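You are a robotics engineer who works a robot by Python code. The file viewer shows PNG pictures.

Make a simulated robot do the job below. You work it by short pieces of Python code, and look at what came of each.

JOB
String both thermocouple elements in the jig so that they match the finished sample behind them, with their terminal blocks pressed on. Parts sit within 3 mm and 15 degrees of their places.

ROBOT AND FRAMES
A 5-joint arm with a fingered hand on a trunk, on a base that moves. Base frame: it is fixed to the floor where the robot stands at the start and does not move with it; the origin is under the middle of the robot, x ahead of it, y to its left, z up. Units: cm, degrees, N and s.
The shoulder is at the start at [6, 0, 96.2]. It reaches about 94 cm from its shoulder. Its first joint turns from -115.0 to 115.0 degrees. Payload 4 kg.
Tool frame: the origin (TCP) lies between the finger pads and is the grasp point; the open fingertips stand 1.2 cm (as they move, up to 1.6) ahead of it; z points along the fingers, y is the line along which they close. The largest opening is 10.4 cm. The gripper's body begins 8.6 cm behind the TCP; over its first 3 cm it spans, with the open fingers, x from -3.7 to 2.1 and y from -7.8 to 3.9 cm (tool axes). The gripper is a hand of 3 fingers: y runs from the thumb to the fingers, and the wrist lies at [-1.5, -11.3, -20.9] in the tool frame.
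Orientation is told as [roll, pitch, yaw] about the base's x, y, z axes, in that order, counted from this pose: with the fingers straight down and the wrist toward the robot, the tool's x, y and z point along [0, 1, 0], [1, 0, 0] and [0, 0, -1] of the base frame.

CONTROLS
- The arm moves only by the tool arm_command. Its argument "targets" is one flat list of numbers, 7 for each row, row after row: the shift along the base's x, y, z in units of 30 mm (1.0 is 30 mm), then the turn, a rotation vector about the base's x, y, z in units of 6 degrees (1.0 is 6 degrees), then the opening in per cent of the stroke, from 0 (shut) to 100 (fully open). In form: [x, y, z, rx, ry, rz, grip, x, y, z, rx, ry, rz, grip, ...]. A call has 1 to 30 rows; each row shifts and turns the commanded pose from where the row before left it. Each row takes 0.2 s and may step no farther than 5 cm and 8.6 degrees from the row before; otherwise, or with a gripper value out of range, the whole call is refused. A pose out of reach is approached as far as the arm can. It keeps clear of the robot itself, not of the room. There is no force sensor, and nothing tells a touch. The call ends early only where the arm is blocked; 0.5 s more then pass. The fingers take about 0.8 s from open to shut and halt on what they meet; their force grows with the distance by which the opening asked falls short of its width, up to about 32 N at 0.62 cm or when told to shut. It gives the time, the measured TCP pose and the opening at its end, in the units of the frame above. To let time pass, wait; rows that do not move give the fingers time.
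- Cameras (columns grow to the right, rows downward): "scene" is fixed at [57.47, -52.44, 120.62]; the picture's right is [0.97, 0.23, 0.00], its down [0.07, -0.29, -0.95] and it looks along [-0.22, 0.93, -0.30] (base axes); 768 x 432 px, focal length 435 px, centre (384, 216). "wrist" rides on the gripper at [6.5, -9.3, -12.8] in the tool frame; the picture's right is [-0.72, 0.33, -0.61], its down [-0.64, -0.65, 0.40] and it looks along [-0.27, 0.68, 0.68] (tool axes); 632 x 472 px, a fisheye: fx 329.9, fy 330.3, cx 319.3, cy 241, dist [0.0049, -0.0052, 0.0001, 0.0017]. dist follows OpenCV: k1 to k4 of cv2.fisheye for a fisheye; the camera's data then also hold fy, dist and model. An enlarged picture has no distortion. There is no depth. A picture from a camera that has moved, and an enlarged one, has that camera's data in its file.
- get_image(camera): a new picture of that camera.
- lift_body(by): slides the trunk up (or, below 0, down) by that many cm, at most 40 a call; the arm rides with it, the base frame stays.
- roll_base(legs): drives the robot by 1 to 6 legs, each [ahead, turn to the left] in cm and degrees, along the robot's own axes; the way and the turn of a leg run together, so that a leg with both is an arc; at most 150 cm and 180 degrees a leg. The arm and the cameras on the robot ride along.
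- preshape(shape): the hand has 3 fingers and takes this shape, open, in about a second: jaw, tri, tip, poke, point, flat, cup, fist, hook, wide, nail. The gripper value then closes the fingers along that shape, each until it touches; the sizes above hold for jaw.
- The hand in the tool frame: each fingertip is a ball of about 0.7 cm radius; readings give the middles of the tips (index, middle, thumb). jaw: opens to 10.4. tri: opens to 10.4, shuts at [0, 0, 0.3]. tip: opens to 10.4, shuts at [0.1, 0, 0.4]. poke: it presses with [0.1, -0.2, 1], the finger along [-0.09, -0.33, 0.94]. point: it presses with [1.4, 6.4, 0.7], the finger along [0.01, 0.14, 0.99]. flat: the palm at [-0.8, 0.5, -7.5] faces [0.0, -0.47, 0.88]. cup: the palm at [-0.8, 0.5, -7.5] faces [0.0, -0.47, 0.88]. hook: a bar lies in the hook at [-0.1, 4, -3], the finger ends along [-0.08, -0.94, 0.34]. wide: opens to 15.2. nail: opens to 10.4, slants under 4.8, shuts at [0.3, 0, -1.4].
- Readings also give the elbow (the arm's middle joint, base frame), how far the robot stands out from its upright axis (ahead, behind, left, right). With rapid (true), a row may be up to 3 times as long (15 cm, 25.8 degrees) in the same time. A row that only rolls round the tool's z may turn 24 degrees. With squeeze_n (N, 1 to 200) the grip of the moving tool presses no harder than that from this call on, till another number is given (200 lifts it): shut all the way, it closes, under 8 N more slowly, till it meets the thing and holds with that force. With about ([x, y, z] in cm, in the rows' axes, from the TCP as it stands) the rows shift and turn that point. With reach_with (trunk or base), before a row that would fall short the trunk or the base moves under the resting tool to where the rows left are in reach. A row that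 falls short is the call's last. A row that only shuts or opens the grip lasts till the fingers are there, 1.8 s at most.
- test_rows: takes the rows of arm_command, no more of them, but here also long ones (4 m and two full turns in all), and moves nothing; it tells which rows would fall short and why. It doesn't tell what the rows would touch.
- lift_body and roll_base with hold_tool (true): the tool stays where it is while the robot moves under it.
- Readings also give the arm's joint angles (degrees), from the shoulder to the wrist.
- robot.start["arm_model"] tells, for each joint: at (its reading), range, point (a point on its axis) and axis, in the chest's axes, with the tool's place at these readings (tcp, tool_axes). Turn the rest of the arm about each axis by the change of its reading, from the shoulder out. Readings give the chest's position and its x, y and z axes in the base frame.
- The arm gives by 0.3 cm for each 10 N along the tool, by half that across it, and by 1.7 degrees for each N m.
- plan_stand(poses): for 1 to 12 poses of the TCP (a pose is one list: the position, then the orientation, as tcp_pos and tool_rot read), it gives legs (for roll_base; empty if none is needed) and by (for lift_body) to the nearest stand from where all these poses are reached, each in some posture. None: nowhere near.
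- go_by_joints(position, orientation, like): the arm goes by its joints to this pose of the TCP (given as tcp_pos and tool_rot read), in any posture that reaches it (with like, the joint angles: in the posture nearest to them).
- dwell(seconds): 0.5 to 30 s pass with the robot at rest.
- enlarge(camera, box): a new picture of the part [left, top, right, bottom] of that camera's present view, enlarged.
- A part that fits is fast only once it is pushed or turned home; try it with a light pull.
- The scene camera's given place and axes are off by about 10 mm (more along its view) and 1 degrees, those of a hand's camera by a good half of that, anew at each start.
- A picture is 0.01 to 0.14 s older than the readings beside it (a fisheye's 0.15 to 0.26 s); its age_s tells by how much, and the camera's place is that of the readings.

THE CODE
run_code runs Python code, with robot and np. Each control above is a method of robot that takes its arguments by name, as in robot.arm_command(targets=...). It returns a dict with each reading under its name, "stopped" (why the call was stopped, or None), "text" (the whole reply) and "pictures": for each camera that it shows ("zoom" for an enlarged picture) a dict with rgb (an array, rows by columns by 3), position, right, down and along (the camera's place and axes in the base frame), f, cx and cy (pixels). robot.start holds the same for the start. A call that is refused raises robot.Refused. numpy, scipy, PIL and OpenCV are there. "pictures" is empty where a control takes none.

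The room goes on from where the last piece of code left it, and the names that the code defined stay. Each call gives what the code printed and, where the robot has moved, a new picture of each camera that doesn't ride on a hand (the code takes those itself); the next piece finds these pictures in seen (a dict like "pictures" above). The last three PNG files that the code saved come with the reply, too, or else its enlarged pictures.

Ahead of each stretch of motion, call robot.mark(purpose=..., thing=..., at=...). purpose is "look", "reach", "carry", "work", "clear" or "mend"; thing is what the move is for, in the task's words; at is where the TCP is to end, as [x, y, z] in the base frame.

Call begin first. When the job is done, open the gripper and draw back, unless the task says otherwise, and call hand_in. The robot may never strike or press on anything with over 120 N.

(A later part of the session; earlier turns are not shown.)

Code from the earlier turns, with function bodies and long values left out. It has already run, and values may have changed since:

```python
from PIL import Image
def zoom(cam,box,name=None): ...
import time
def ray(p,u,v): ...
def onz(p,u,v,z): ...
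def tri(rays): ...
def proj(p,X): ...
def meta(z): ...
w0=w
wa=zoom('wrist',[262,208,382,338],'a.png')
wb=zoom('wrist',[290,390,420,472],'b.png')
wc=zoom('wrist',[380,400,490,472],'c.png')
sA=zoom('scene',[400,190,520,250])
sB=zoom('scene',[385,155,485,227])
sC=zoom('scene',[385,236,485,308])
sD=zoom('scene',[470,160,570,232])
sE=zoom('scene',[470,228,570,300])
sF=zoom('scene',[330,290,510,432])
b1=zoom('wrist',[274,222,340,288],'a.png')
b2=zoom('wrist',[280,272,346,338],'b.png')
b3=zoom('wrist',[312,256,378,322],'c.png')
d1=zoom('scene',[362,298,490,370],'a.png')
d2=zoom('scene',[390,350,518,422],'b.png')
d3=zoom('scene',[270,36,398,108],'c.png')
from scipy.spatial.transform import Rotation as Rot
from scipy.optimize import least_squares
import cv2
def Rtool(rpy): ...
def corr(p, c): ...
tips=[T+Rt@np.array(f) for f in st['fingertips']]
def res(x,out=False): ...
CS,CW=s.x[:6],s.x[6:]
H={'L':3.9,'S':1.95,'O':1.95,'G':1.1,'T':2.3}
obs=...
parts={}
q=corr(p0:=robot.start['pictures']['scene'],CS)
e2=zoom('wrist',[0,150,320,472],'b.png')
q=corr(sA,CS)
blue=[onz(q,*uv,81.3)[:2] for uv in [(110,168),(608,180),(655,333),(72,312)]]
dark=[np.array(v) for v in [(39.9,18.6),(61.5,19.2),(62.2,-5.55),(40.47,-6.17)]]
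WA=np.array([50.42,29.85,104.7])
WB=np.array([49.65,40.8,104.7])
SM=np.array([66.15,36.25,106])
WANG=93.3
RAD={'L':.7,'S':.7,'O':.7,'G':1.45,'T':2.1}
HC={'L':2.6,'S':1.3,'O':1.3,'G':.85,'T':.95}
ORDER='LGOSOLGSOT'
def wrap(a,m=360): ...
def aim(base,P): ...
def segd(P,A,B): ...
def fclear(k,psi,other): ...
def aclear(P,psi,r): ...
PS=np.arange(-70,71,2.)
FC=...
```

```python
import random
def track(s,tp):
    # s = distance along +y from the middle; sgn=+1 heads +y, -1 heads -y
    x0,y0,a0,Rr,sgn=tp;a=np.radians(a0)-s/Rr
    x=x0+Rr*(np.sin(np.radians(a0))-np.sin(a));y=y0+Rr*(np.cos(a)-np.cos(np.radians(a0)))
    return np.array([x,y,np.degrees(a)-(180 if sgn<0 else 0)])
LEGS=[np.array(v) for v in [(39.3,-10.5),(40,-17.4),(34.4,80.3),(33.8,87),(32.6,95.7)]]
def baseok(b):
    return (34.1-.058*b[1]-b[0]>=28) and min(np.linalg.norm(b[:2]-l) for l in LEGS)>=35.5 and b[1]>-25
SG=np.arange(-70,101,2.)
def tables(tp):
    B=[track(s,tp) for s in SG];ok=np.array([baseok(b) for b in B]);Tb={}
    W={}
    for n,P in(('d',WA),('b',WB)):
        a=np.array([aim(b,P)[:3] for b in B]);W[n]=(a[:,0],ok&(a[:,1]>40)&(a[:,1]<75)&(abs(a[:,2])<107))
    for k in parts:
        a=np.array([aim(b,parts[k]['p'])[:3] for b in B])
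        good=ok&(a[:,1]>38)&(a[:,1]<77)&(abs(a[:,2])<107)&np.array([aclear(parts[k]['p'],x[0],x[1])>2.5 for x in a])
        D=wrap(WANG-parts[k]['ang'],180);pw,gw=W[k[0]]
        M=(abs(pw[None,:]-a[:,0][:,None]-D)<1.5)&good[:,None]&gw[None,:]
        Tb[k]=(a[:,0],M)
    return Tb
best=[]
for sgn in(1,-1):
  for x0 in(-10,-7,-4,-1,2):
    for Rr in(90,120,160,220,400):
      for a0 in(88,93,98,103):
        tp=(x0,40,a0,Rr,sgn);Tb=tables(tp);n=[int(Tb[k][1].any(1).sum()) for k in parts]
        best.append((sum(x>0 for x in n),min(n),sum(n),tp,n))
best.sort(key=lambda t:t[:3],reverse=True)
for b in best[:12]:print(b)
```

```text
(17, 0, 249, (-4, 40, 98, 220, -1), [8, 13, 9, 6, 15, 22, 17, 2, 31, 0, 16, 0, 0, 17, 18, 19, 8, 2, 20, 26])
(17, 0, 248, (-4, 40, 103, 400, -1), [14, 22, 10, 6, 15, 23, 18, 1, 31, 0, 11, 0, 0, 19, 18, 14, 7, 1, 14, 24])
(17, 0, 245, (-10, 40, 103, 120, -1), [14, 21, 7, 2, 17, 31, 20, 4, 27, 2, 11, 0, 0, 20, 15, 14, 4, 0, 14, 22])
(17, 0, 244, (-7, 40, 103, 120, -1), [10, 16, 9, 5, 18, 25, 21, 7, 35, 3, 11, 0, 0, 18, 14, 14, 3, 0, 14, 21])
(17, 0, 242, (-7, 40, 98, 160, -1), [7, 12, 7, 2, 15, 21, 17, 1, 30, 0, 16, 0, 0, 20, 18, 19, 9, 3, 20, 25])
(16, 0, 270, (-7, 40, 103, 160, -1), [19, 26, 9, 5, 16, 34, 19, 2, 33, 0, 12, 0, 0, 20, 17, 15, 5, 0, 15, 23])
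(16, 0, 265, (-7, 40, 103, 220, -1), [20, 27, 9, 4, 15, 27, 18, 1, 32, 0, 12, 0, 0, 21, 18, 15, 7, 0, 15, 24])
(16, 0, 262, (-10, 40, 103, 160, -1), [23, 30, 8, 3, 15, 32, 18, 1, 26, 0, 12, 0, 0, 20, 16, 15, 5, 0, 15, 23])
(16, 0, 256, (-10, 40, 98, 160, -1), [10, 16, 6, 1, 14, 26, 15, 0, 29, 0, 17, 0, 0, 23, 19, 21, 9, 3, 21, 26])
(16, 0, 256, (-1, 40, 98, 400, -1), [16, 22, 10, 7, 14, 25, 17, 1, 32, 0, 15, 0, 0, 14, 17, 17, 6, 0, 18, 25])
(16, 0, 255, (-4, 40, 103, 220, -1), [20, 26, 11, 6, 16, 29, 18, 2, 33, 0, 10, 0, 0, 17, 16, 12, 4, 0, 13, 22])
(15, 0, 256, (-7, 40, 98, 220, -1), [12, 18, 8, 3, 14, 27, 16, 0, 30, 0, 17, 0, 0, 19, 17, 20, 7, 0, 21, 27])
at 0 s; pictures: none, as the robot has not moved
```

```python
rng=np.random.default_rng(0)
def arc(B,s,t):
    h=np.radians(B[...,2]);tr=np.radians(t);c=s*np.sinc(tr/2/np.pi)
    return np.stack([B[...,0]+c*np.cos(h+tr/2),B[...,1]+c*np.sin(h+tr/2),B[...,2]+t],-1)
def aimv(B,P):
    h=np.radians(B[...,2]);dx=P[0]-B[...,0]-6*np.cos(h);dy=P[1]-B[...,1]-6*np.sin(h);r=np.hypot(dx,dy)
    psi=np.degrees(np.arctan2(dy,dx)-np.arcsin(np.minimum(1.3/r,1)))
    return psi,r,wrap(B[...,2]-psi)
def bokv(B):
    ok=(34.1-.058*B[...,1]-B[...,0]>=28)&(B[...,1]>-22)&(B[...,0]>-20)&(B[...,1]<135)
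    for l in LEGS: ok&=np.hypot(B[...,0]-l[0],B[...,1]-l[1])>=35.5
    return ok
def pathok(B,s,t):
    ok=True
    for f in(.2,.4,.6,.8,1): ok=ok&bokv(arc(B,s*f,t*f))
    return ok
def mcost(t0,s,t): return np.where((s==0)&(t==0)&(t0==0),0,35+abs(s)+.4*abs(t)+np.where(t0!=0,25+.5*abs(t0),0))
def rot0(B,t0): 
    C=B.copy();C[...,2]+=t0;return C
def prep():
    global FC,AC
    FC={k:{o:np.array([fclear(k,a,o) for a in PS]) for o in [o for o in parts if o[0]==k[0] and o!=k]+['rim']} for k in parts}
    AC={k:np.array([aclear(parts[k]['p'],a_,60) for a_ in PS]) for k in parts}
prep()
FMIN=0.15
def pickmask(k,used):
    return (np.min([v for o,v in FC[k].items() if o not in used],0)>FMIN)&(AC[k]>2.5)
def expand(Bs,k,used,n=500,nt=6):
    # Bs (m,3) -> candidates
    m=len(Bs);pm=pickmask(k,used)
    if not pm.any(): return None
    i=np.repeat(np.arange(m),n);s=rng.uniform(-110,110,m*n);t=rng.normal(0,22,m*n)*(rng.random(m*n)<.85)
    t0=np.where(rng.random(m*n)<.3,rng.uniform(-75,75,m*n),0);z=np.arange(m*n)%n<12;s[z]=0;t[z]=0;t0[z]=0
    B0=rot0(Bs[i],t0);B1=arc(B0,s,t);psi,r,q1=aimv(B1,parts[k]['p'])
    ok=(r>38)&(r<75)&(abs(q1)<106)&(abs(psi)<68)&(np.interp(psi,PS,pm*1.)>.99)
    i,s,t,t0,B0,B1,psi=[a[ok] for a in(i,s,t,t0,B0,B1,psi)]
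    ok=pathok(B0,s,t);i,s,t,t0,B1,psi=[np.repeat(a[ok],nt,0) for a in(i,s,t,t0,B1,psi)]
    N=len(i)
    if N==0: return None
    Wp=WA if k[0]=='d' else WB;goal=psi+wrap(WANG-parts[k]['ang'],180)
    t2=rng.normal(0,25,N)*(rng.random(N)<.85);t20=np.where(rng.random(N)<.25,rng.uniform(-70,70,N),0);s2=np.zeros(N)
    stay=abs(aimv(B1,Wp)[0]-goal)<1.0;t2[stay]=0;t20[stay]=0
    B10=rot0(B1,t20)
    for _ in range(7):
        f=aimv(arc(B10,s2,t2),Wp)[0]-goal;g=(aimv(arc(B10,s2+.1,t2),Wp)[0]-goal-f)/.1
        s2=s2-np.clip(f/np.where(abs(g)<1e-3,1e-3,g),-35,35)
    s2[stay]=0;B2=arc(B10,s2,t2);p2,r2,q2=aimv(B2,Wp)
    ok=(abs(p2-goal)<1.01)&(r2>40)&(r2<73)&(abs(q2)<106)&(abs(s2)<140)&pathok(B10,s2,t2)
    c=mcost(t0,s,t)+mcost(t20,s2,t2)
    return [a[ok] for a in(i,c,np.c_[t0,s,t],B1,psi,np.c_[t20,s2,t2],B2,p2)]
def plan(B,used,per=40,nb=14,n=400,first=None):
    hc={k:.75*abs(wrap(WANG-parts[k]['ang'],180)-(-33 if k[0]=='b' else 22)) for k in parts}
    beams={frozenset(used):[(0.,np.array(B,float),[])]}
    for step in range(20-len(used)):
        new={}
        for u,L in beams.items():
            Bs=np.array([l[1] for l in L]);c0=np.array([l[0] for l in L])
            for k in parts:
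                if k in u: continue
                if ORDER[sum(o[0]==k[0] for o in u)]!=k[1]: continue
                if step==0 and first and k!=first: continue
                e=expand(Bs,k,u,n=n*(1 if len(L)>5 else 30))
                if e is None or len(e[0])==0: continue
                c=c0[e[0]]+e[1];o=np.argsort(c);key=np.round(e[6][o]/[6,10,14]).astype(int)@[1,100,10000]
                _,ix=np.unique(key,return_index=True);ix=o[np.sort(ix)[:per]]
                new.setdefault(u|{k},[]).extend((c[j],e[6][j],L[e[0][j]][2]+[(k,e[2][j],e[3][j],e[4][j],e[5][j],e[6][j],e[7][j])]) for j in ix)
        if not new: print('dead end',step);break
        for u in new: new[u]=sorted(new[u],key=lambda l:l[0])[:per]
        ks=sorted(new,key=lambda u:new[u][0][0]+sum(hc[k] for k in parts if k not in u))[:nb]
        beams={u:new[u] for u in ks}
    return min((l for L in beams.values() for l in L),key=lambda l:l[0])
def show(pl):
    print('cost',round(pl[0]))
    for k,m1,B1,ps,m2,B2,p2 in pl[2]: print(k,m1.round(0),B1.round(0),'psi %.0f r %.0f |'%(ps,aimv(B1,parts[k]['p'])[1]),m2.round(0),B2.round(0),'psi %.0f r %.0f'%(p2,aimv(B2,WA if k[0]=='d' else WB)[1]))
t_=time.time();pl=plan([0,0,0],[]);print(time.time()-t_);show(pl)
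```

```text
dead end 17
22.103784322738647
cost 1981
dL1 [  0.  -1. -75.] [ -1.   0. -75.] psi 22 r 53 | [  0. -43. -19.] [ -5.  43. -94.] psi -9 r 56
dG2 [ 0. 48. -0.] [ -8.  -5. -94.] psi 5 r 65 | [  0. -29.   0.] [ -6.  24. -94.] psi 10 r 58
dO1 [0. 0. 0.] [ -6.  24. -94.] psi -11 r 53 | [  0. -40.   0.] [ -3.  64. -94.] psi -29 r 61
dS2 [0. 0. 0.] [ -3.  64. -94.] psi -48 r 71 | [ 0. 41. 26.] [  3.  23. -68.] psi 13 r 47
bL2 [  0. -13.   0.] [ -2.  35. -68.] psi 35 r 74 | [  0.   7. -11.] [  0.  28. -79.] psi 19 r 52
dO3 [0. 0. 0.] [  0.  28. -79.] psi -20 r 58 | [  0. -49.   0.] [ -9.  76. -79.] psi -36 r 71
bG1 [0. 0. 0.] [ -9.  76. -79.] psi -4 r 57 | [-18.  60.  40.] [  4.  19. -57.] psi 31 r 50
bO2 [0. 0. 0.] [  4.  19. -57.] psi 45 r 72 | [  0. -51. -43.] [  -6.   68. -100.] psi -22 r 61
bS1 [0. 0. 0.] [  -6.   68. -100.] psi 1 r 53 | [  0. -15.   0.] [  -4.   83. -100.] psi -35 r 65
bO1 [0. 0. 0.] [  -4.   83. -100.] psi -6 r 61 | [  0. -11.  16.] [ -3.  94. -84.] psi -43 r 70
bL1 [  0. -38. -10.] [ -4. 131. -94.] psi -48 r 69 | [ 0. 98. -0.] [-11.  33. -94.] psi 11 r 62
dL2 [ 0. 14.  5.] [-11.  20. -89.] psi 1 r 68 | [ 0. 40. 30.] [ -0. -18. -58.] psi 47 r 71
dG1 [0. 0. 0.] [ -0. -18. -58.] psi 40 r 56 | [-29. -87.   0.] [ -5.  68. -87.] psi -32 r 64
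bG2 [0. 0. 0.] [ -5.  68. -87.] psi 14 r 61 | [  0. -26.  -5.] [ -5.  94. -92.] psi -42 r 72
bS2 [  0. -10.   0.] [ -4. 104. -92.] psi -20 r 54 | [ 0. 77.  8.] [ -2.  27. -85.] psi 20 r 55
dS1 [0. 0. 0.] [ -2.  27. -85.] psi -11 r 51 | [ 0. 26. 25.] [  6.   2. -60.] psi 37 r 53
dO2 [  0. -48. -29.] [ -7.  48. -88.] psi -30 r 66 | [ 0. 52. 22.] [  4.  -2. -66.] psi 39 r 58
at 0 s; pictures: none, as the robot has not moved
```

```python
f1=zoom('scene',[455,200,515,250],'a.png')
f2=zoom('scene',[440,380,520,432],'b.png')
f3=zoom('wrist',[335,265,385,335],'c.png')
print(meta(f1),meta(f2),meta(f3))
```

```text
{'position': array([ 57.47, -52.44, 120.62]), 'right': array([0.973, 0.23 , 0.   ]), 'down': array([ 0.07 , -0.294, -0.953]), 'along': array([-0.219,  0.928, -0.302]), 'f': 3759.0, 'cx': -488.6, 'cy': 138.2, 'age_s': 0.056} {'position': array([ 57.47, -52.44, 120.62]), 'right': array([0.973, 0.23 , 0.   ]), 'down': array([ 0.07 , -0.294, -0.953]), 'along': array([-0.219,  0.928, -0.302]), 'f': 3614.4, 'cx': -413.5, 'cy': -1362.5, 'age_s': 0.056} {'position': array([ 13.29,  41.22, 133.04]), 'right': array([0.789, 0.046, 0.613]), 'down': array([ 0.362, -0.84 , -0.404]), 'along': array([ 0.496,  0.54 , -0.679]), 'f': 2357.6, 'cx': 15.1, 'cy': -119.2, 'age_s': 0.19}
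at 0 s; pictures: a.png, b.png, c.png
```

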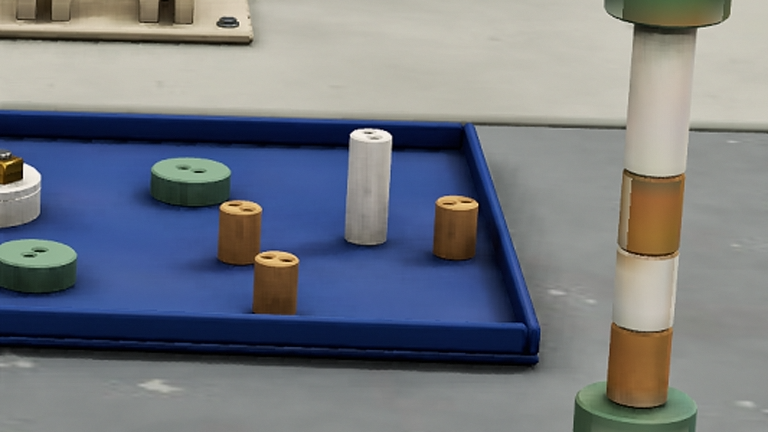

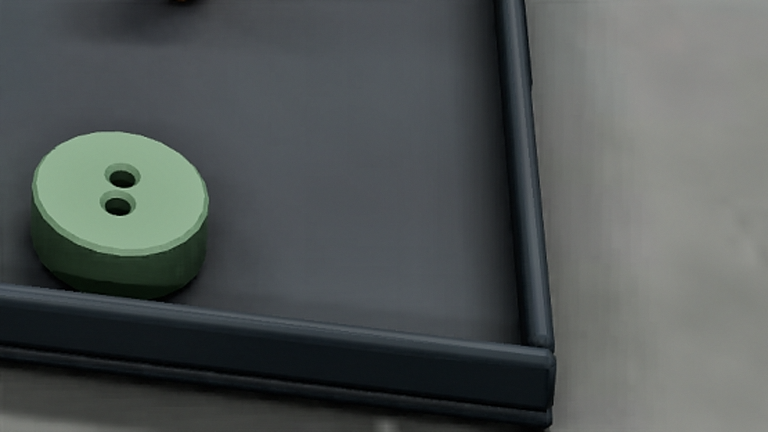

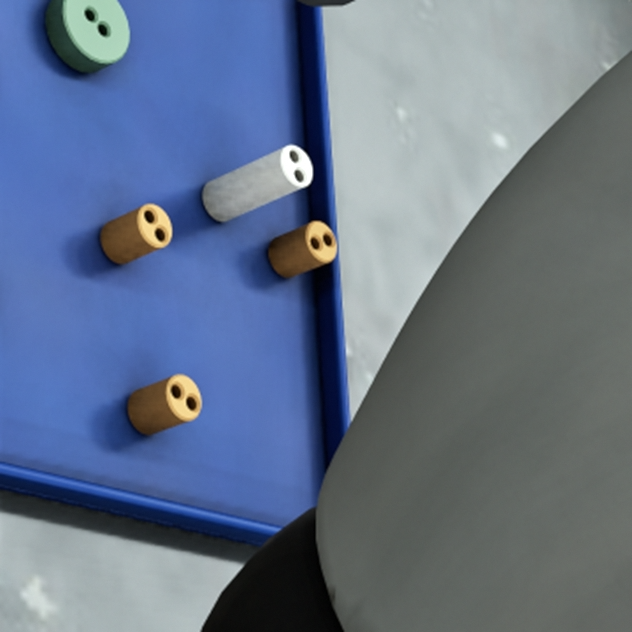

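```python
HCK={'bO3':1.72}
def fclear(k,psi,other):
    P=parts[k]['p'][:2];u=np.array([np.cos(np.radians(psi)),np.sin(np.radians(psi))]);v=np.array([-u[1],u[0]])
    r0=RAD[k[1]]+.7;hc=HCK.get(k,HC[k[1]]);m=9;mg=.45
    for xx,sg in((.83,1),(-.87,1),(.23,-1)):
        g=np.sqrt(r0**2-xx**2)+mg
        for dz,out,r in((0,0,.72),(1.2,.7,.9),(2.5,1.5,1.2)):
            c=P+v*xx+u*sg*(g+out);z=hc+dz
            if other=='rim':
                tr=blue if k[0]=='b' else dark
                dh=min(segd(c,tr[i],tr[(i+1)%4]) for i in range(4))-.2;top=1.0
            else:
                dh=np.linalg.norm(c-parts[other]['p'][:2])-RAD[other[1]];top=H[other[1]] if other[1]!='T' else 1.5
            m=min(m,np.hypot(max(dh,0),max(z-top,0))-r+(.17 if other=='rim' else 0))
    return m
prep()
for k in parts:
    print(k,''.join('#' if x<FMIN else '.' for x in FC[k]['rim']))
t_=time.time();pl=plan([0,0,0],[],per=50,nb=24,n=400);print(time.time()-t_);show(pl)
```

```text
bL1 .......................................................................
bS2 .......................................................................
bT .......................................................................
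bG2 .......................................................................
bS1 .......................................................................
bG1 .......................................................................
bO1 .......................................................................
bO2 .......................................................................
bL2 .......................................................................
bO3 .......................................................................
dL1 .......................................................................
dL2 .......................................................................
dG1 .......................................................................
dS1 .......................................................................
dS2 .......................................................................
dO1 .......................................................................
dO2 .......................................................................
dT .......................................................................
dO3 .......................................................................
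dG2 ############################............................###############
42.856377363204956
cost 2737
dL1 [  0.   5. -54.] [  5.  -2. -54.] psi 28 r 47 | [  0. -43. -35.] [ -9.  38. -89.] psi -3 r 59
dG2 [ 0. 21. -7.] [-10.  17. -96.] psi -13 r 68 | [  0. -26.  -1.] [ -7.  43. -97.] psi -8 r 59
dO3 [0. 0. 0.] [ -7.  43. -97.] psi -29 r 72 | [  0. -43.   0.] [ -2.  85. -97.] psi -44 r 72
bL2 [0. 0. 0.] [ -2.  85. -97.] psi -6 r 63 | [ 0. 18.  0.] [ -4.  67. -97.] psi -22 r 58
bG1 [0. 0. 0.] [ -4.  67. -97.] psi 6 r 55 | [ 0. 59. 33.] [  5.  10. -65.] psi 40 r 56
bO1 [  0. -24.  -3.] [ -5.  32. -67.] psi 37 r 74 | [  0. -14.   0.] [-10.  45. -67.] psi 0 r 57
dS2 [0. 0. 0.] [-10.  45. -67.] psi -34 r 62 | [ 0. 37. -6.] [  2.  10. -74.] psi 28 r 53
dO1 [0. 0. 0.] [  2.  10. -74.] psi 5 r 42 | [  0. -38.   0.] [ -8.  47. -74.] psi -12 r 58
bS1 [0. 0. 0.] [ -8.  47. -74.] psi 23 r 57 | [  0. -13.   0.] [-12.  59. -74.] psi -13 r 61
dL2 [  0.  39. -20.] [ -8.  20. -94.] psi 1 r 65 | [ 0. 37. 41.] [  3. -15. -53.] psi 47 r 66
dG1 [0. 0. 0.] [  3. -15. -53.] psi 40 r 51 | [-25. -88.  -9.] [ -9.  72. -87.] psi -33 r 70
bO3 [  0. -38. -29.] [  -2.  109. -116.] psi -25 r 74 | [  0. 111.  54.] [ -0.   2. -62.] psi 42 r 65
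dS1 [  0. -34.   0.] [-16.  32. -62.] psi -14 r 64 | [ 0. 34. 23.] [  6.   5. -39.] psi 34 r 49
bL1 [ -41. -105.   -9.] [ -5. 109. -89.] psi -33 r 55 | [ 0. 87. 10.] [  5.  23. -79.] psi 27 r 50
dO2 [  0. -43.  -3.] [ -3.  66. -82.] psi -45 r 72 | [ 0. 52.  1.] [  5.  14. -81.] psi 24 r 49
bG2 [  0. -55.   1.] [ -4.  68. -80.] psi 14 r 59 | [  0. -26. -16.] [ -5.  94. -96.] psi -41 r 72
bS2 [0. 0. 0.] [ -5.  94. -96.] psi -9 r 52 | [ 0. 76. 26.] [  4.  19. -70.] psi 31 r 52
bO2 [ 0. -9.  3.] [  1.  28. -68.] psi 38 r 70 | [  0. -48. -40.] [  -1.   75. -107.] psi -29 r 60
bT [ 0.  4. 43.] [ -1.  71. -65.] psi 10 r 47 | [  0. -14.  -0.] [ -7.  84. -65.] psi -36 r 66
dT [  0.  27. -31.] [ -3.  57. -96.] psi -35 r 73 | [ 0. 54. 28.] [  5.   5. -68.] psi 34 r 53
at 0 s; pictures: none, as the robot has not moved
```

```python
LOG=[];cur=dict(robot.start)
def upd(r):
    global cur
    cur=r;LOG.append({k:v for k,v in r.items() if k not in('pictures','text')})
    if r.get('stopped'): print('STOPPED',r['stopped'],r['text'])
    return r
def state(): print('t',cur['clock'],'tcp',cur['tcp_pos'],'rot',cur['tool_rot'],'gap',cur['finger_gap'],'base',cur['robot x, y, heading'],'chest',cur['chest position'],'q',cur['joint angles'])
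robot.mark(purpose='reach',thing='long white bead',at=[49.6,15.9,83.3])
r=upd(robot.roll_base(legs=[[0,-60]]));print(r['text'])
r=robot.get_image(camera='wrist');print(r.keys());w1=r['pictures']['wrist'];Image.fromarray(w1['rgb']).save('a.png');print(meta(w1))
```

```text
clock: 3.1
tcp_pos: [52.68, 2.42, 120.32]
tool_rot: [0.0, 0.1, 6.9]
finger_gap: 10.38
shape: jaw
fingertips: [[0.57, 5.8, 0.34], [-1.04, 5.9, 0.32], [-0.05, -5.94, 0.25]]
joint angles: [-68.9, 2.5, 0.0, 75.1, 0.0, 65.4, 0.1]
elbow: [8.13, -4.62, 129.68]
trunk travel left (down, up): [-47.5, 51.5]
robot x, y, heading: [0.07, -0.12, -61.9]
stands out: [28.6, 28.6, 54.6, 32.6]
chest position: [0.09, 0.05, 96.22]
chest axes: [[0.4711, -0.8821, 0.0001], [0.8821, 0.4711, -0.0002], [0.0001, 0.0002, 1.0]]
dict_keys(['stopped', 'text', 'taken', 'pictures'])
{'position': array([ 42.75,   7.61, 133.07]), 'right': array([ 0.411, -0.675,  0.613]), 'down': array([-0.572, -0.715, -0.403]), 'along': array([ 0.709, -0.185, -0.68 ]), 'f': 329.9, 'cx': 319.3, 'cy': 241.0, 'fy': 330.3, 'dist': array([ 0.005, -0.005,  0.   ,  0.002]), 'model': 'fisheye', 'age_s': 0.218}
at 3 s; pictures: scene, a.png
```

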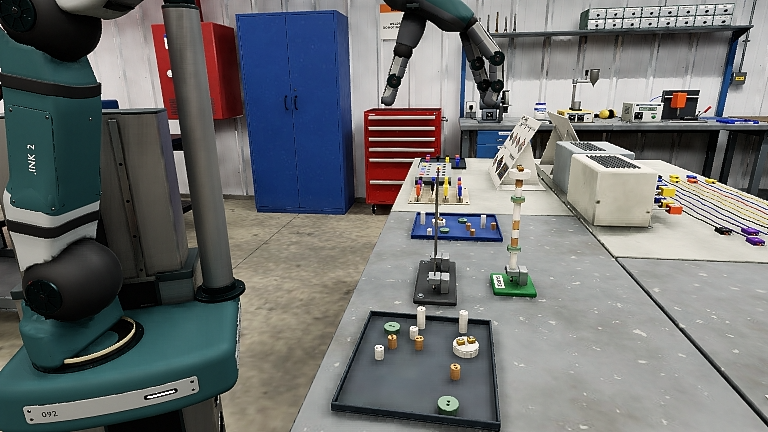

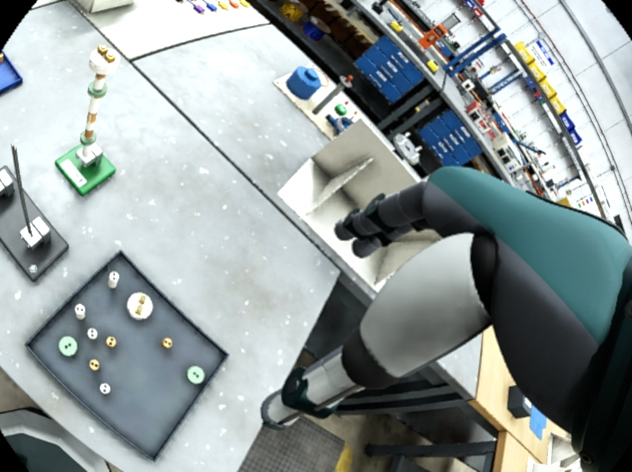

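```python
print('pole',onz(corr(p0,CS),220,292,83))
def C(p): return corr(p,CW if p['cam']=='wrist' else CS)
def camnow(cam):
    p=robot.get_image(camera=cam)['pictures'][cam];p['cam']=cam;return p
def zat(full,X,w=None):
    cam=full['cam'];u,v=proj(C(full),X);Wd,Ht=(632,472) if cam=='wrist' else (768,432)
    if cam=='wrist': w=w or 88;h=w
    else: w=w or 128;h=w*9/16
    l=float(np.clip(u-w/2,0,Wd-w));t=float(np.clip(v-h/2,0,Ht-h))
    z=zoom(cam,[round(l),round(t),round(l+w),round(t+h)]);z['cam']=cam;z['st']=len(LOG)
    return z
def projv(p,X):
    X=np.asarray(X,float)-p['position'];z=X@p['along']
    return np.stack([p['cx']+p['f']*(X@p['right'])/z,p['cy']+p['f']*(X@p['down'])/z],-1)
def rect(p,X,half=1.0,res=.01,ax=None):
    g=np.arange(-half,half+1e-6,res);e1,e2=(np.array([1.,0,0]),np.array([0,1.,0])) if ax is None else ax
    G=np.asarray(X)+g[None,:,None]*e1+g[::-1,None,None]*e2
    uv=projv(C(p),G).astype(np.float32)-0.5
    return cv2.remap(p['rgb'],uv[...,0],uv[...,1],cv2.INTER_CUBIC),g
SP=0.64
def holes(p,X,half=1.3,ax=None,ang0=None,search=.6):
    im,g=rect(p,X,half,.02,ax);I=im.astype(float).max(2);I=cv2.GaussianBlur(I,(0,0),1)
    xx,yy=np.meshgrid(g,g[::-1]);best=(-9,)
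    t=np.arange(-.6,.601,.02);tx,ty=np.meshgrid(t,t[::-1]);mask=(np.hypot(tx,ty)<.6).astype(np.float32)
    def tm(a,x=tx,y=ty,r=.19):
        c,s_=np.cos(np.radians(a))*SP/2,np.sin(np.radians(a))*SP/2
        d=np.minimum(np.hypot(x-c,y-s_),np.hypot(x+c,y+s_));return 1/(1+np.exp(np.clip(-(d-r)/.02,-30,30)))
    for a in (np.arange(0,180,6) if ang0 is None else ang0+np.arange(-18,19,6)):
        m=np.nan_to_num(cv2.matchTemplate(I.astype(np.float32),tm(a).astype(np.float32),cv2.TM_CCOEFF_NORMED,mask=mask),posinf=0,neginf=0)
        m[np.hypot(xx,yy)[30:30+m.shape[0],30:30+m.shape[1]]>search]=-1
        j=np.unravel_index(m.argmax(),m.shape)
        if m[j]>best[0]: best=(m[j],xx[j[0]+30,j[1]+30],yy[j[0]+30,j[1]+30],a)
    sc,x,y,a=best;sel=np.hypot(xx-x,yy-y)<.58
    def f(v):
        T_=tm(v[2],xx[sel]-v[0],yy[sel]-v[1],v[3]);A=np.c_[T_,np.ones_like(T_)];return A@np.linalg.lstsq(A,I[sel],rcond=None)[0]-I[sel]
    v=least_squares(f,[x,y,a,.19],x_scale=[.01,.01,1,.01]).x
    e1,e2=(np.array([1.,0,0]),np.array([0,1.,0])) if ax is None else ax
    c=np.asarray(X)+v[0]*e1+v[1]*e2;d=(np.cos(np.radians(v[2]))*e1+np.sin(np.radians(v[2]))*e2)*SP/2
    vis=im.copy()
    for sg in(1,-1):
        px=(v[0]+sg*SP/2*np.cos(np.radians(v[2]))+half)/.02;py=(half-v[1]-sg*SP/2*np.sin(np.radians(v[2])))/.02
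        cv2.circle(vis,(int(round(px)),int(round(py))),2,(255,0,0),-1)
    return dict(c=c,ang=v[2]%180,sc=sc,r=v[3],uv=projv(C(p),c),vis=vis)
def sheet(ims,name,cols=6):
    h=max(i.shape[0] for i in ims);w=max(i.shape[1] for i in ims);rows=-(-len(ims)//cols);S=np.zeros((rows*h,min(cols,len(ims))*w,3),np.uint8)
    for n,i in enumerate(ims): S[n//cols*h:n//cols*h+i.shape[0],n%cols*w:n%cols*w+i.shape[1]]=i
    Image.fromarray(S).save(name)
for p_ in(b1,b2,b3,wa,wb,wc,w0,e2,f3): p_['cam']='wrist';p_['st']=0
for p_ in(d1,d2,d3,sA,sB,sC,sD,sE,sF,f1,f2,p0): p_['cam']='scene';p_['st']=0
w1['cam']='wrist'
OBS=[];ims=[]
for k in parts:
    if k[1]=='T': continue
    X=parts[k]['p']-[0,0,.06]
    ps_=[obs[k][0]]+([zat(w1,X)] if k[0]=='d' else [])
    for p_ in ps_:
        h=holes(p_,X,half=1.9,search=1.2);ims.append(h['vis']);OBS.append((k,meta(p_),h['uv']));print(k,p_['cam'],h['c'],'%.1f sc %.2f r %.2f'%(h['ang'],h['sc'],h['r']))
sheet(ims,'a.png',7)
s1=camnow('scene');Rt=Rtool(cur['tool_rot']);T=np.array(cur['tcp_pos']);tips1=[T+Rt@np.array(f) for f in cur['fingertips']]
g1=zat(s1,T,140);Image.fromarray(g1['rgb']).save('b.png');print([proj(C(g1),t) for t in tips1])
g2=zat(w1,[50,33,95],130);Image.fromarray(g2['rgb']).save('c.png');print(proj(C(g2),WA),proj(C(g2),[50.5,29.96,84.3]))
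```

```text
pole [ 9.6   17.309 83.   ]
bL1 wrist [42.415 74.662 84.14 ] 32.9 sc 0.98 r 0.19
bS2 wrist [46.172 80.667 82.19 ] 55.8 sc 0.99 r 0.19
bG2 wrist [54.271 78.003 81.34 ] 149.3 sc 0.95 r 0.22
bS1 wrist [45.542 64.692 82.19 ] 129.4 sc 0.99 r 0.19
bG1 wrist [49.512 67.994 81.34 ] 60.1 sc 0.95 r 0.22
bO1 wrist [56.166 71.256 82.19 ] 134.2 sc 0.98 r 0.20
bO2 wrist [57.437 66.105 82.19 ] 161.8 sc 0.98 r 0.20
bL2 wrist [60.32  73.986 84.14 ] 108.6 sc 0.99 r 0.19
bO3 wrist [63.286 72.941 82.19 ] 27.6 sc 0.97 r 0.20
dL1 scene [49.58  15.962 84.14 ] 124.4 sc 0.94 r 0.18
dL1 wrist [49.273 16.386 84.14 ] 124.0 sc 0.99 r 0.20
dL2 scene [56.865 16.028 84.14 ] 46.9 sc 0.96 r 0.18
dL2 wrist [56.575 16.406 84.14 ] 46.2 sc 0.99 r 0.19
dG1 scene [44.772 13.913 81.34 ] 165.4 sc 0.94 r 0.19
dG1 wrist [44.43  14.331 81.34 ] 164.9 sc 0.95 r 0.22
dS1 scene [48.797 12.602 82.19 ] 45.4 sc 0.95 r 0.19
dS1 wrist [48.469 12.943 82.19 ] 44.7 sc 0.98 r 0.20
dS2 scene [44.271  5.997 82.19 ] 30.6 sc 0.96 r 0.19
dS2 wrist [43.869  6.381 82.19 ] 29.8 sc 0.99 r 0.19
dO1 scene [45.712  9.331 82.19 ] 112.4 sc 0.97 r 0.19
dO1 wrist [45.349  9.696 82.19 ] 111.8 sc 0.98 r 0.20
dO2 scene [50.054  9.795 82.19 ] 25.7 sc 0.96 r 0.19
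dO2 wrist [49.713 10.131 82.19 ] 25.3 sc 0.98 r 0.21
dO3 scene [56.228  3.463 82.19 ] 109.7 sc 0.96 r 0.20
dO3 wrist [55.859  3.775 82.19 ] 109.4 sc 0.98 r 0.21
dG2 scene [55.701 -3.305 81.34 ] 87.7 sc 0.95 r 0.21
dG2 wrist [55.27  -2.922 81.34 ] 87.1 sc 0.95 r 0.22
[array([652.337, 228.736]), array([666.838, 230.285]), array([115.396, 231.14 ])]
[126.997 223.124] [260.13  496.205]
at 3 s; pictures: a.png, b.png, c.png
```

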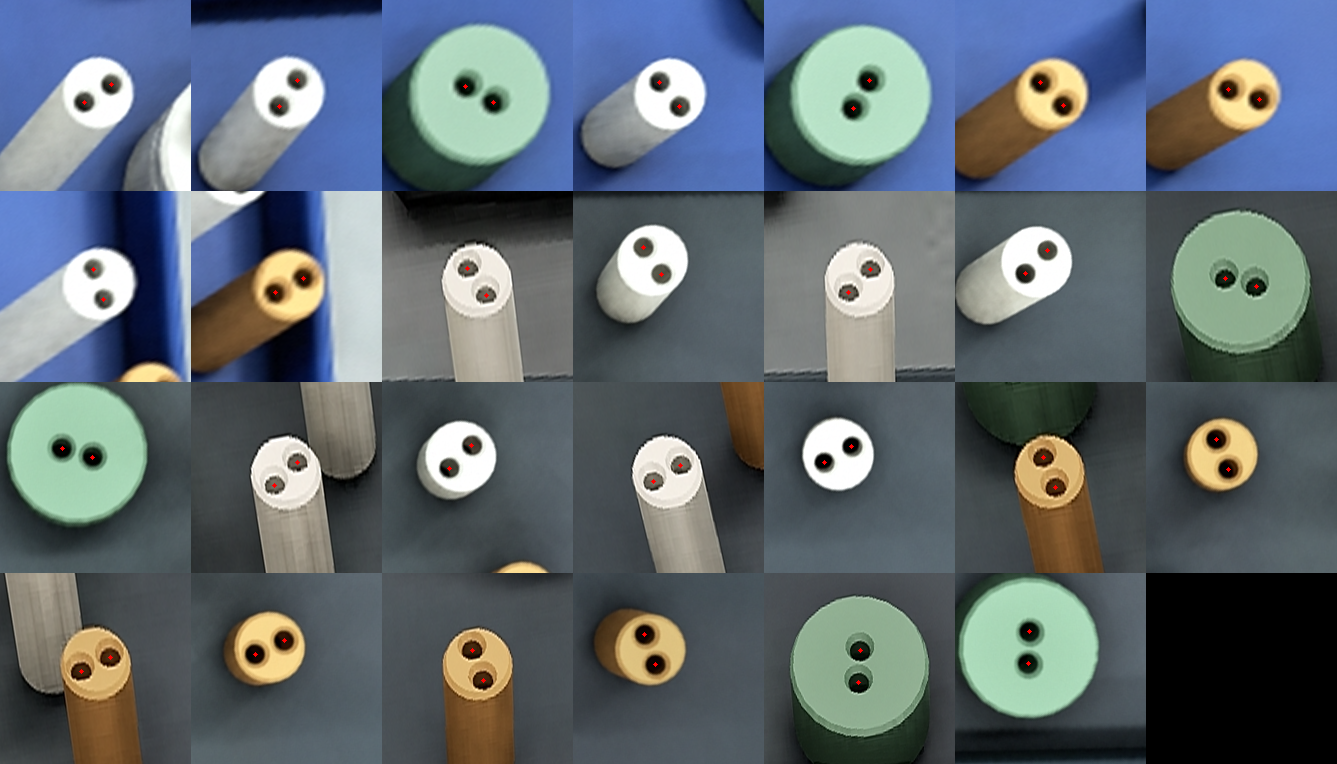

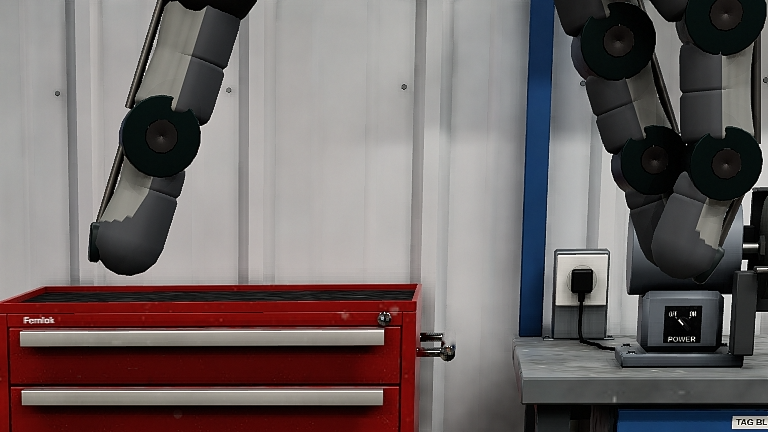

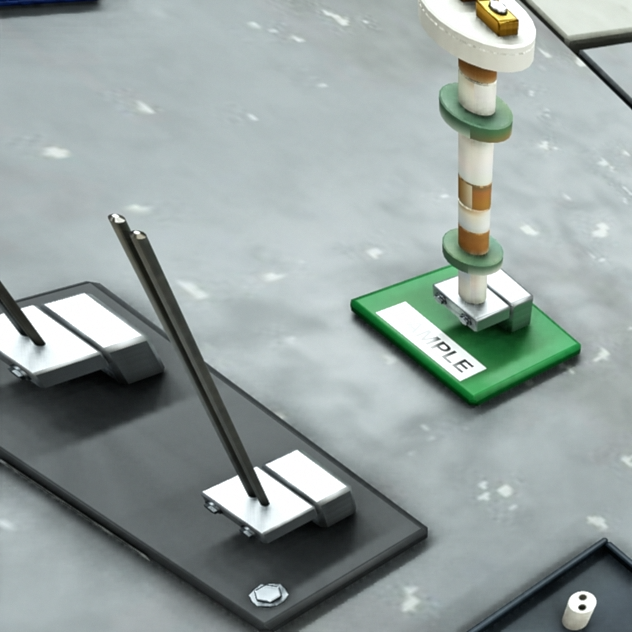

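```python
OBS+=[('tipB',meta(sB),(403,66)),('tipB',meta(wb),(533.5,300)),('baseB',meta(sC),(393,110)),('baseB',meta(wb),(114,269)),
('tipA',meta(sB),(393,131)),('tipA',meta(g2),(127,225)),('baseA',meta(sC),(382,236)),('baseA',meta(g2),(258,499))]
KN=[(tips[0],meta(d3),(413,334),.2),(tips[1],meta(d3),(450,338),.2),(tips[2],meta(d3),(228,343),.2),(tips1[2],meta(g1),(130,243),.15),(tips1[1],meta(g1),(683,246),.15)]
PT={k:parts[k]['p']-[0,0,.06] for k in parts if k[1]!='T'};PT.update(tipA=WA.copy(),tipB=WB.copy(),baseA=np.array([50.5,30,84.3]),baseB=np.array([49.7,40.8,84.3]))
EXTRA=[]
STN={}
def BA(verbose=True):
    global CS,CW,PT,STN
    from scipy.sparse import lil_matrix
    names=sorted({o[0] for o in OBS});sts=sorted({o[1]['st'] for o in OBS if o[1]['cam']=='wrist'})
    ni={n:12+3*i for i,n in enumerate(names)};o0=12+3*len(names);si={s_:o0+6*i for i,s_ in enumerate(sts)}
    x0=np.r_[CS,CW,np.concatenate([PT[n] for n in names]),np.zeros(6*len(sts))]
    allo=[(o[0],o[1],o[2],(.025 if o[1]['cam']=='wrist' else .05) if len(o)<4 else o[3]) for o in OBS]+list(KN)
    Ms=[];
    for o in allo:
        p=o[1];U,_,Vt=np.linalg.svd(np.array([p['right'],p['down'],p['along']]).T);Ms.append(U@Vt)
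    Ms=np.array(Ms);pos=np.array([o[1]['position'] for o in allo]);isw=np.array([o[1]['cam']=='wrist' for o in allo])
    dn=np.array([[(o[2][0]-o[1]['cx'])/o[1]['f'],(o[2][1]-o[1]['cy'])/o[1]['f'],1] for o in allo]);dn/=np.linalg.norm(dn,axis=1)[:,None]
    e1=np.cross([0,1,0],dn);e1/=np.linalg.norm(e1,axis=1)[:,None];e2=np.cross(dn,e1);sg=np.array([o[3] for o in allo])
    pi=np.array([ni[o[0]] for o in OBS])[:,None]+np.arange(3);kn=np.array([o[0] for o in KN])
    sj=np.array([si.get(o[1]['st'],o0) for o in allo])[:,None]+np.arange(6)
    def f(x):
        X=np.r_[x[pi],kn];c=np.where(isw[:,None],x[6:12]+x[sj],x[:6])
        v=np.einsum('nji,nj->ni',Ms,X-pos)-c[:,3:];v=Rot.from_rotvec(np.radians(c[:,:3])).inv().apply(v)
        r=[(np.c_[(v*e1).sum(1),(v*e2).sum(1)]/sg[:,None]).ravel()]
        for t in('L','SO','G'):
            z=np.array([x[ni[n]+2] for n in names if n[0] in 'bd' and n[1] in t and len(n)==3]);r.append((z-z.mean())/.02)
        g=lambda n:x[ni[n]:ni[n]+3]
        r+=[(g('tipA')-g('baseA'))[:2]/.3,(g('tipB')-g('baseB'))[:2]/.3,[(g('tipA')-g('tipB'))[2]/.04,(g('baseA')-g('baseB'))[2]/.04]]
        r+=[x[:3]/.8,x[3:6]/1.,x[6:9]/.5,x[9:12]/.55,(x[o0:].reshape(-1,6)/[.07,.07,.07,.04,.04,.04]).ravel()]
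        for e in EXTRA: r.append(e(x,g))
        return np.concatenate(r)
    s=least_squares(f,x0,loss='soft_l1',f_scale=2);x=s.x;CS,CW=x[:6].copy(),x[6:12].copy()
    for n in names: PT[n]=x[ni[n]:ni[n]+3].copy()
    STN={s_:x[si[s_]:si[s_]+6].copy() for s_ in sts}
    if verbose:
        sd=np.sqrt(np.diag(np.linalg.inv(s.jac.T@s.jac)));r=f(x)[:2*len(allo)].reshape(-1,2)
        print('CS',CS,sd[:6]);print('CW',CW,sd[6:12]);print('rms',r.std(),'bad',[(allo[i][0],allo[i][1]['cam'],allo[i][1]['st'],r[i].round(1)) for i in np.where(abs(r).max(1)>3)[0]])
        print({n:(PT[n].round(2),sd[ni[n]:ni[n]+3].round(2)) for n in('tipA','tipB','baseA','baseB','dL1','dO3','dG2','bL1')})
BA()
LAT=1.54
def shoulder():
    c=np.array(cur['chest position']);ax=np.array(cur['chest axes']);return c+6*ax[0]
def yawfor(P,S=None):
    S=shoulder() if S is None else S;d=np.asarray(P)[:2]-S[:2]
    return np.degrees(np.arctan2(d[1],d[0])-np.arcsin(LAT/np.hypot(*d)))
print(yawfor(cur['tcp_pos']),cur['tool_rot'])
def rows_for(P,grips):
    rows=[];pp=np.array(cur['tcp_pos'],float);Rp=Rtool(cur['tool_rot']);S=shoulder()
    off=wrap(cur['tool_rot'][2]+0.8*0*cur['joint angles'][6]-yawfor(pp,S))*0
    for p,g in zip(P,grips):
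        Rn=Rtool([0,0,yawfor(p,S)+off]);rv=np.degrees(Rot.from_matrix(Rn@Rp.T).as_rotvec())
        rows+=list((p-pp)/3)+list(rv/6)+[g];pp=p;Rp=Rn
    return [float(x) for x in rows]
S=shoulder()
for az,r_,z in((44,45,110),(44,72,82),(44,42,82)):
    P=[S*[1,1,0]+[r_*np.cos(np.radians(a)),r_*np.sin(np.radians(a)),z] for a in np.linspace(10,az+2,8)]
    print(robot.test_rows(targets=rows_for(P,[100]*8))['text'])
```

```text
CS [ 0.475  1.207  1.01   0.159 -1.794  0.448] [0.164 0.204 0.228 0.268 0.27  0.405]
CW [ 0.057  0.069 -0.279 -0.105  0.046 -0.289] [0.266 0.284 0.241 0.285 0.302 0.164]
rms 0.1901509352039118 bad []
{'tipA': (array([ 50.38,  29.63, 104.93]), array([0.15, 0.3 , 0.13])), 'tipB': (array([ 49.66,  40.86, 104.91]), array([0.16, 0.27, 0.13])), 'baseA': (array([50.48, 29.75, 84.58]), array([0.19, 0.3 , 0.21])), 'baseB': (array([49.84, 41.01, 84.59]), array([0.21, 0.28, 0.2 ])), 'dL1': (array([49.45, 16.32, 84.23]), array([0.18, 0.26, 0.22])), 'dO3': (array([56.08,  3.71, 82.3 ]), array([0.2 , 0.26, 0.24])), 'dG2': (array([55.52, -2.99, 81.4 ]), array([0.2 , 0.25, 0.25])), 'bL1': (array([42.62, 75.  , 84.23]), array([0.34, 0.4 , 0.23]))}
7.000969144736125 [0.0, 0.1, 6.9]
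every row is in reach
fingertips at the last pose, as now bent (base frame): [[37.9, 31.5, 109.7], [39.1, 30.3, 109.6], [29.9, 22.9, 109.8]]
every row is in reach
fingertips at the last pose, as now bent (base frame): [[56.6, 50.9, 81.7], [57.9, 49.8, 81.6], [48.7, 42.3, 81.8]]
every row is in reach
fingertips at the last pose, as now bent (base frame): [[35.8, 29.3, 81.7], [37.1, 28.2, 81.6], [27.8, 20.8, 81.8]]
at 3 s; pictures: scene
```

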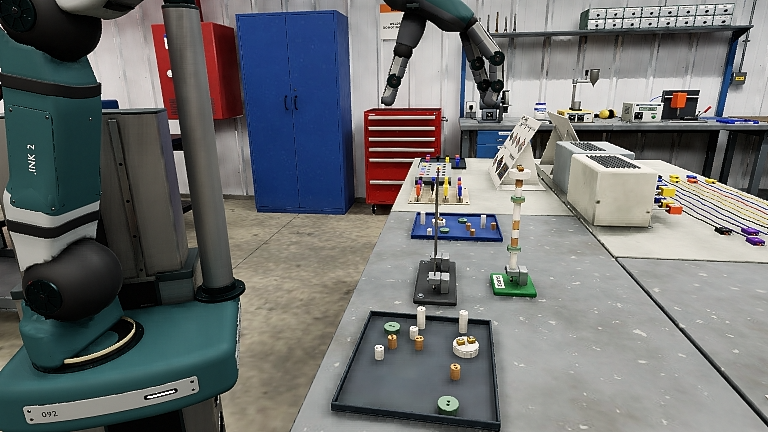

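```python
GRIP=100.
def path(pts,vmax=4.2,acc=1.6,rnd=3.0,vend=None):
    pts=[np.array(cur['tcp_pos'],float)]+[np.array(p,float) for p in pts];Q=[pts[0]]
    for a,b,c in zip(pts,pts[1:],pts[2:]):
        r1=min(rnd,np.linalg.norm(b-a)/2);r2=min(rnd,np.linalg.norm(c-b)/2)
        A=b+(a-b)/np.linalg.norm(a-b)*r1;Cc=b+(c-b)/np.linalg.norm(c-b)*r2
        Q+=[(1-t)**2*A+2*t*(1-t)*b+t*t*Cc for t in np.linspace(0,1,9)]
    Q.append(pts[-1]);Q=np.array(Q);s=np.r_[0,np.cumsum(np.linalg.norm(np.diff(Q,axis=0),axis=1)+1e-9)];L=s[-1]
    for n in range(1,31):
        i=np.arange(n);v=np.minimum(vmax,np.minimum(acc*(i+.7),(vend or acc*.6)+acc*(n-1-i)))
        if v.sum()>=L: break
    ss=np.cumsum(v)/v.sum()*L
    return [np.array([np.interp(x,s,Q[:,j]) for j in range(3)]) for x in ss]
def mv(pts,grip=None,gfrom=0.,gto=.7,sq=None,**kw):
    global GRIP
    P=path(pts,**kw);g1=GRIP if grip is None else grip;n=len(P)
    gs=[GRIP+(g1-GRIP)*np.clip(((i+1)/n-gfrom)/(gto-gfrom),0,1) for i in range(n)]
    a=dict(targets=rows_for(P,gs))
    if sq: a['squeeze_n']=sq
    r=upd(robot.arm_command(**a));GRIP=g1
    print('err',(np.array(r['tcp_pos'])-P[-1]).round(2),end=' ');state();return r
def grip(g,sq=None):
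    global GRIP
    a=dict(targets=[0,0,0,0,0,0,float(g)])
    if sq: a['squeeze_n']=sq
    r=upd(robot.arm_command(**a));GRIP=g;state();print(r['fingertips']);return r
def tcp_for(X,off=(-.23,.09)):
    # TCP place so that the point X lies at tool (x,y)=off
    P=np.array(X,float)
    for _ in range(3): P=np.array(X,float)-Rtool([0,0,yawfor(P)])@np.array([off[0],off[1],0])
    return P
X=PT['dL1'].copy();P=tcp_for([X[0],X[1],88.8])
r=mv([P+[0,0,6],P],grip=22,rnd=5);print(r['text'])
w2=camnow('wrist');s2=camnow('scene');Image.fromarray(w2['rgb']).save('a.png')
z=zat(s2,P-[0,0,2],150);Image.fromarray(z['rgb']).save('b.png');g3=z
z=zat(w2,P-[0,0,2],160);Image.fromarray(z['rgb']).save('c.png');g4=z
```

```text
err [-0.16 -0.05 -0.03] t 5.6 tcp [49.12, 16.44, 88.77] rot [0.0, 0.1, 23.5] gap 2.17 base [0.07, -0.12, -61.9] chest [0.09, 0.04, 96.22] q [-85.3, 10.3, 0.0, 118.2, 0.0, 14.6, -0.1]
clock: 5.6
tcp_pos: [49.12, 16.44, 88.77]
tool_rot: [0.0, 0.1, 23.5]
finger_gap: 2.17
shape: jaw
fingertips: [[0.55, 1.73, 0.38], [-1.05, 1.85, 0.42], [-0.03, -1.87, 0.29]]
joint angles: [-85.3, 10.3, 0.0, 118.2, 0.0, 14.6, -0.1]
elbow: [11.93, -1.33, 128.65]
joints allow a turn about the tool's z of: [0.0, 0.0]
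trunk travel left (down, up): [-47.5, 51.5]
robot x, y, heading: [0.07, -0.12, -61.9]
stands out: [28.6, 28.6, 56.7, 32.6]
chest position: [0.09, 0.04, 96.22]
chest axes: [[0.4711, -0.8821, 0.0], [0.8821, 0.4711, -0.0002], [0.0001, 0.0001, 1.0]]
at 6 s; pictures: scene, a.png, b.png, c.png
```

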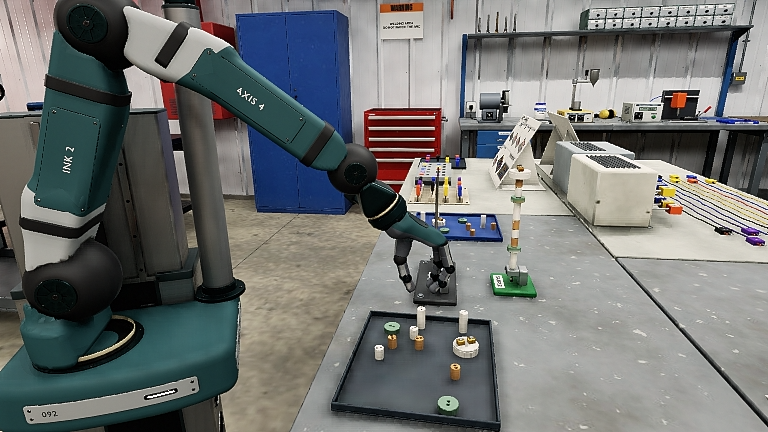

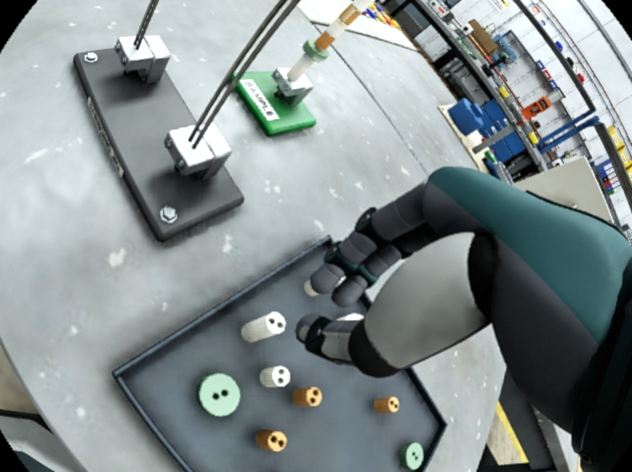

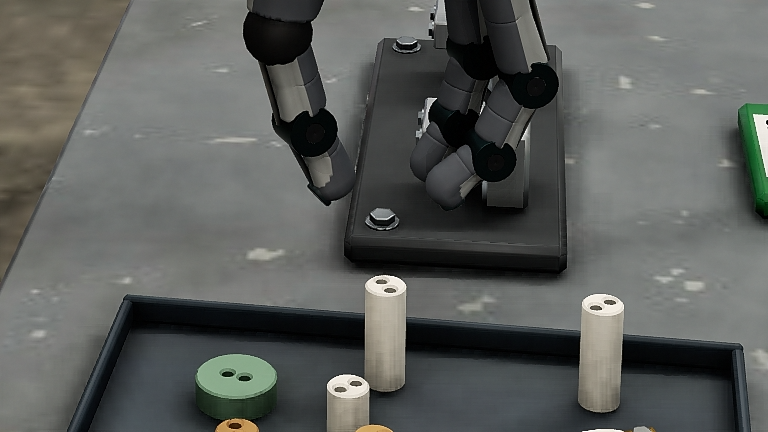

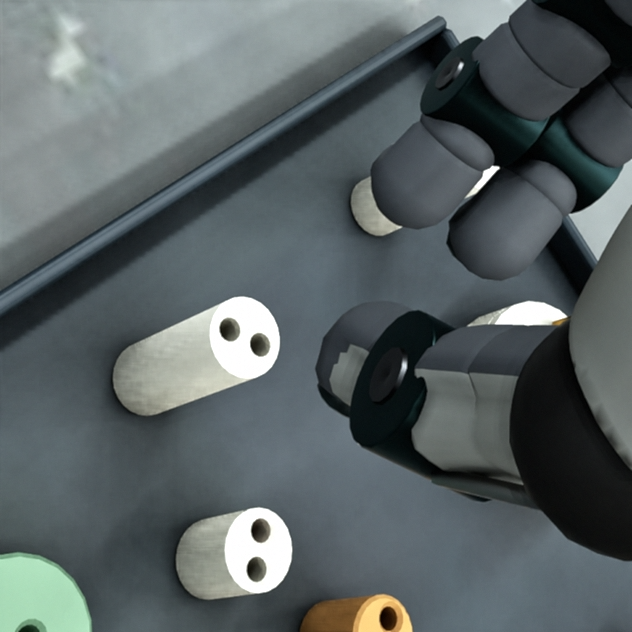

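```python
def tipsw():
    Rt=Rtool(cur['tool_rot']);T=np.array(cur['tcp_pos']);return [T+Rt@np.array(f) for f in cur['fingertips']]
def addparts(full,keys,minsc=.9,name='a.png',search=.7):
    ims=[]
    for k in keys:
        z=zat(full,PT[k]);h=holes(z,PT[k],half=1.5,search=search,ang0=parts[k]['ang']);ims.append(h['vis'])
        print(k,(h['c']-PT[k]).round(2),'ang %.1f (%.1f) sc %.2f r %.2f'%(h['ang'],parts[k]['ang'],h['sc'],h['r']))
        if h['sc']>minsc: OBS.append((k,meta(z),h['uv']));parts[k]['ang']=h['ang']
    if name: sheet(ims,name,7)
addparts(w2,['dL1','dG1','dS1','dO1','dO2','dO3','dG2'])
t2=tipsw();print([proj(C(g3),t).round() for t in t2],[proj(C(g4),t).round() for t in t2])
g5=zat(w2,PT['baseA'],70);Image.fromarray(g5['rgb']).save('b.png');print(proj(C(g5),PT['baseA']))
g6=zat(w2,PT['baseB'],70);Image.fromarray(g6['rgb']).save('c.png');print(proj(C(g6),PT['baseB']))
```

```text
dL1 [-0.19  0.01  0.  ] ang 124.5 (124.4) sc 0.97 r 0.20
dG1 [-0.15  0.05  0.  ] ang 165.1 (165.8) sc 0.95 r 0.22
dS1 [-0.17  0.05  0.  ] ang 44.7 (45.8) sc 0.97 r 0.20
dO1 [-0.16  0.08  0.  ] ang 112.3 (110.8) sc 0.96 r 0.21
dO2 [-0.17  0.05  0.  ] ang 25.3 (23.8) sc 0.96 r 0.21
dO3 [-0.19  0.1   0.  ] ang 109.6 (108.7) sc 0.97 r 0.20
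dG2 [-0.2   0.18  0.  ] ang 87.2 (88.3) sc 0.95 r 0.21
[array([422., 161.]), array([440., 182.]), array([325., 176.])] [array([395., 163.]), array([468., 220.]), array([341., 379.])]
[339.638 342.127]
[361.758 367.186]
at 6 s; pictures: a.png, b.png, c.png
```

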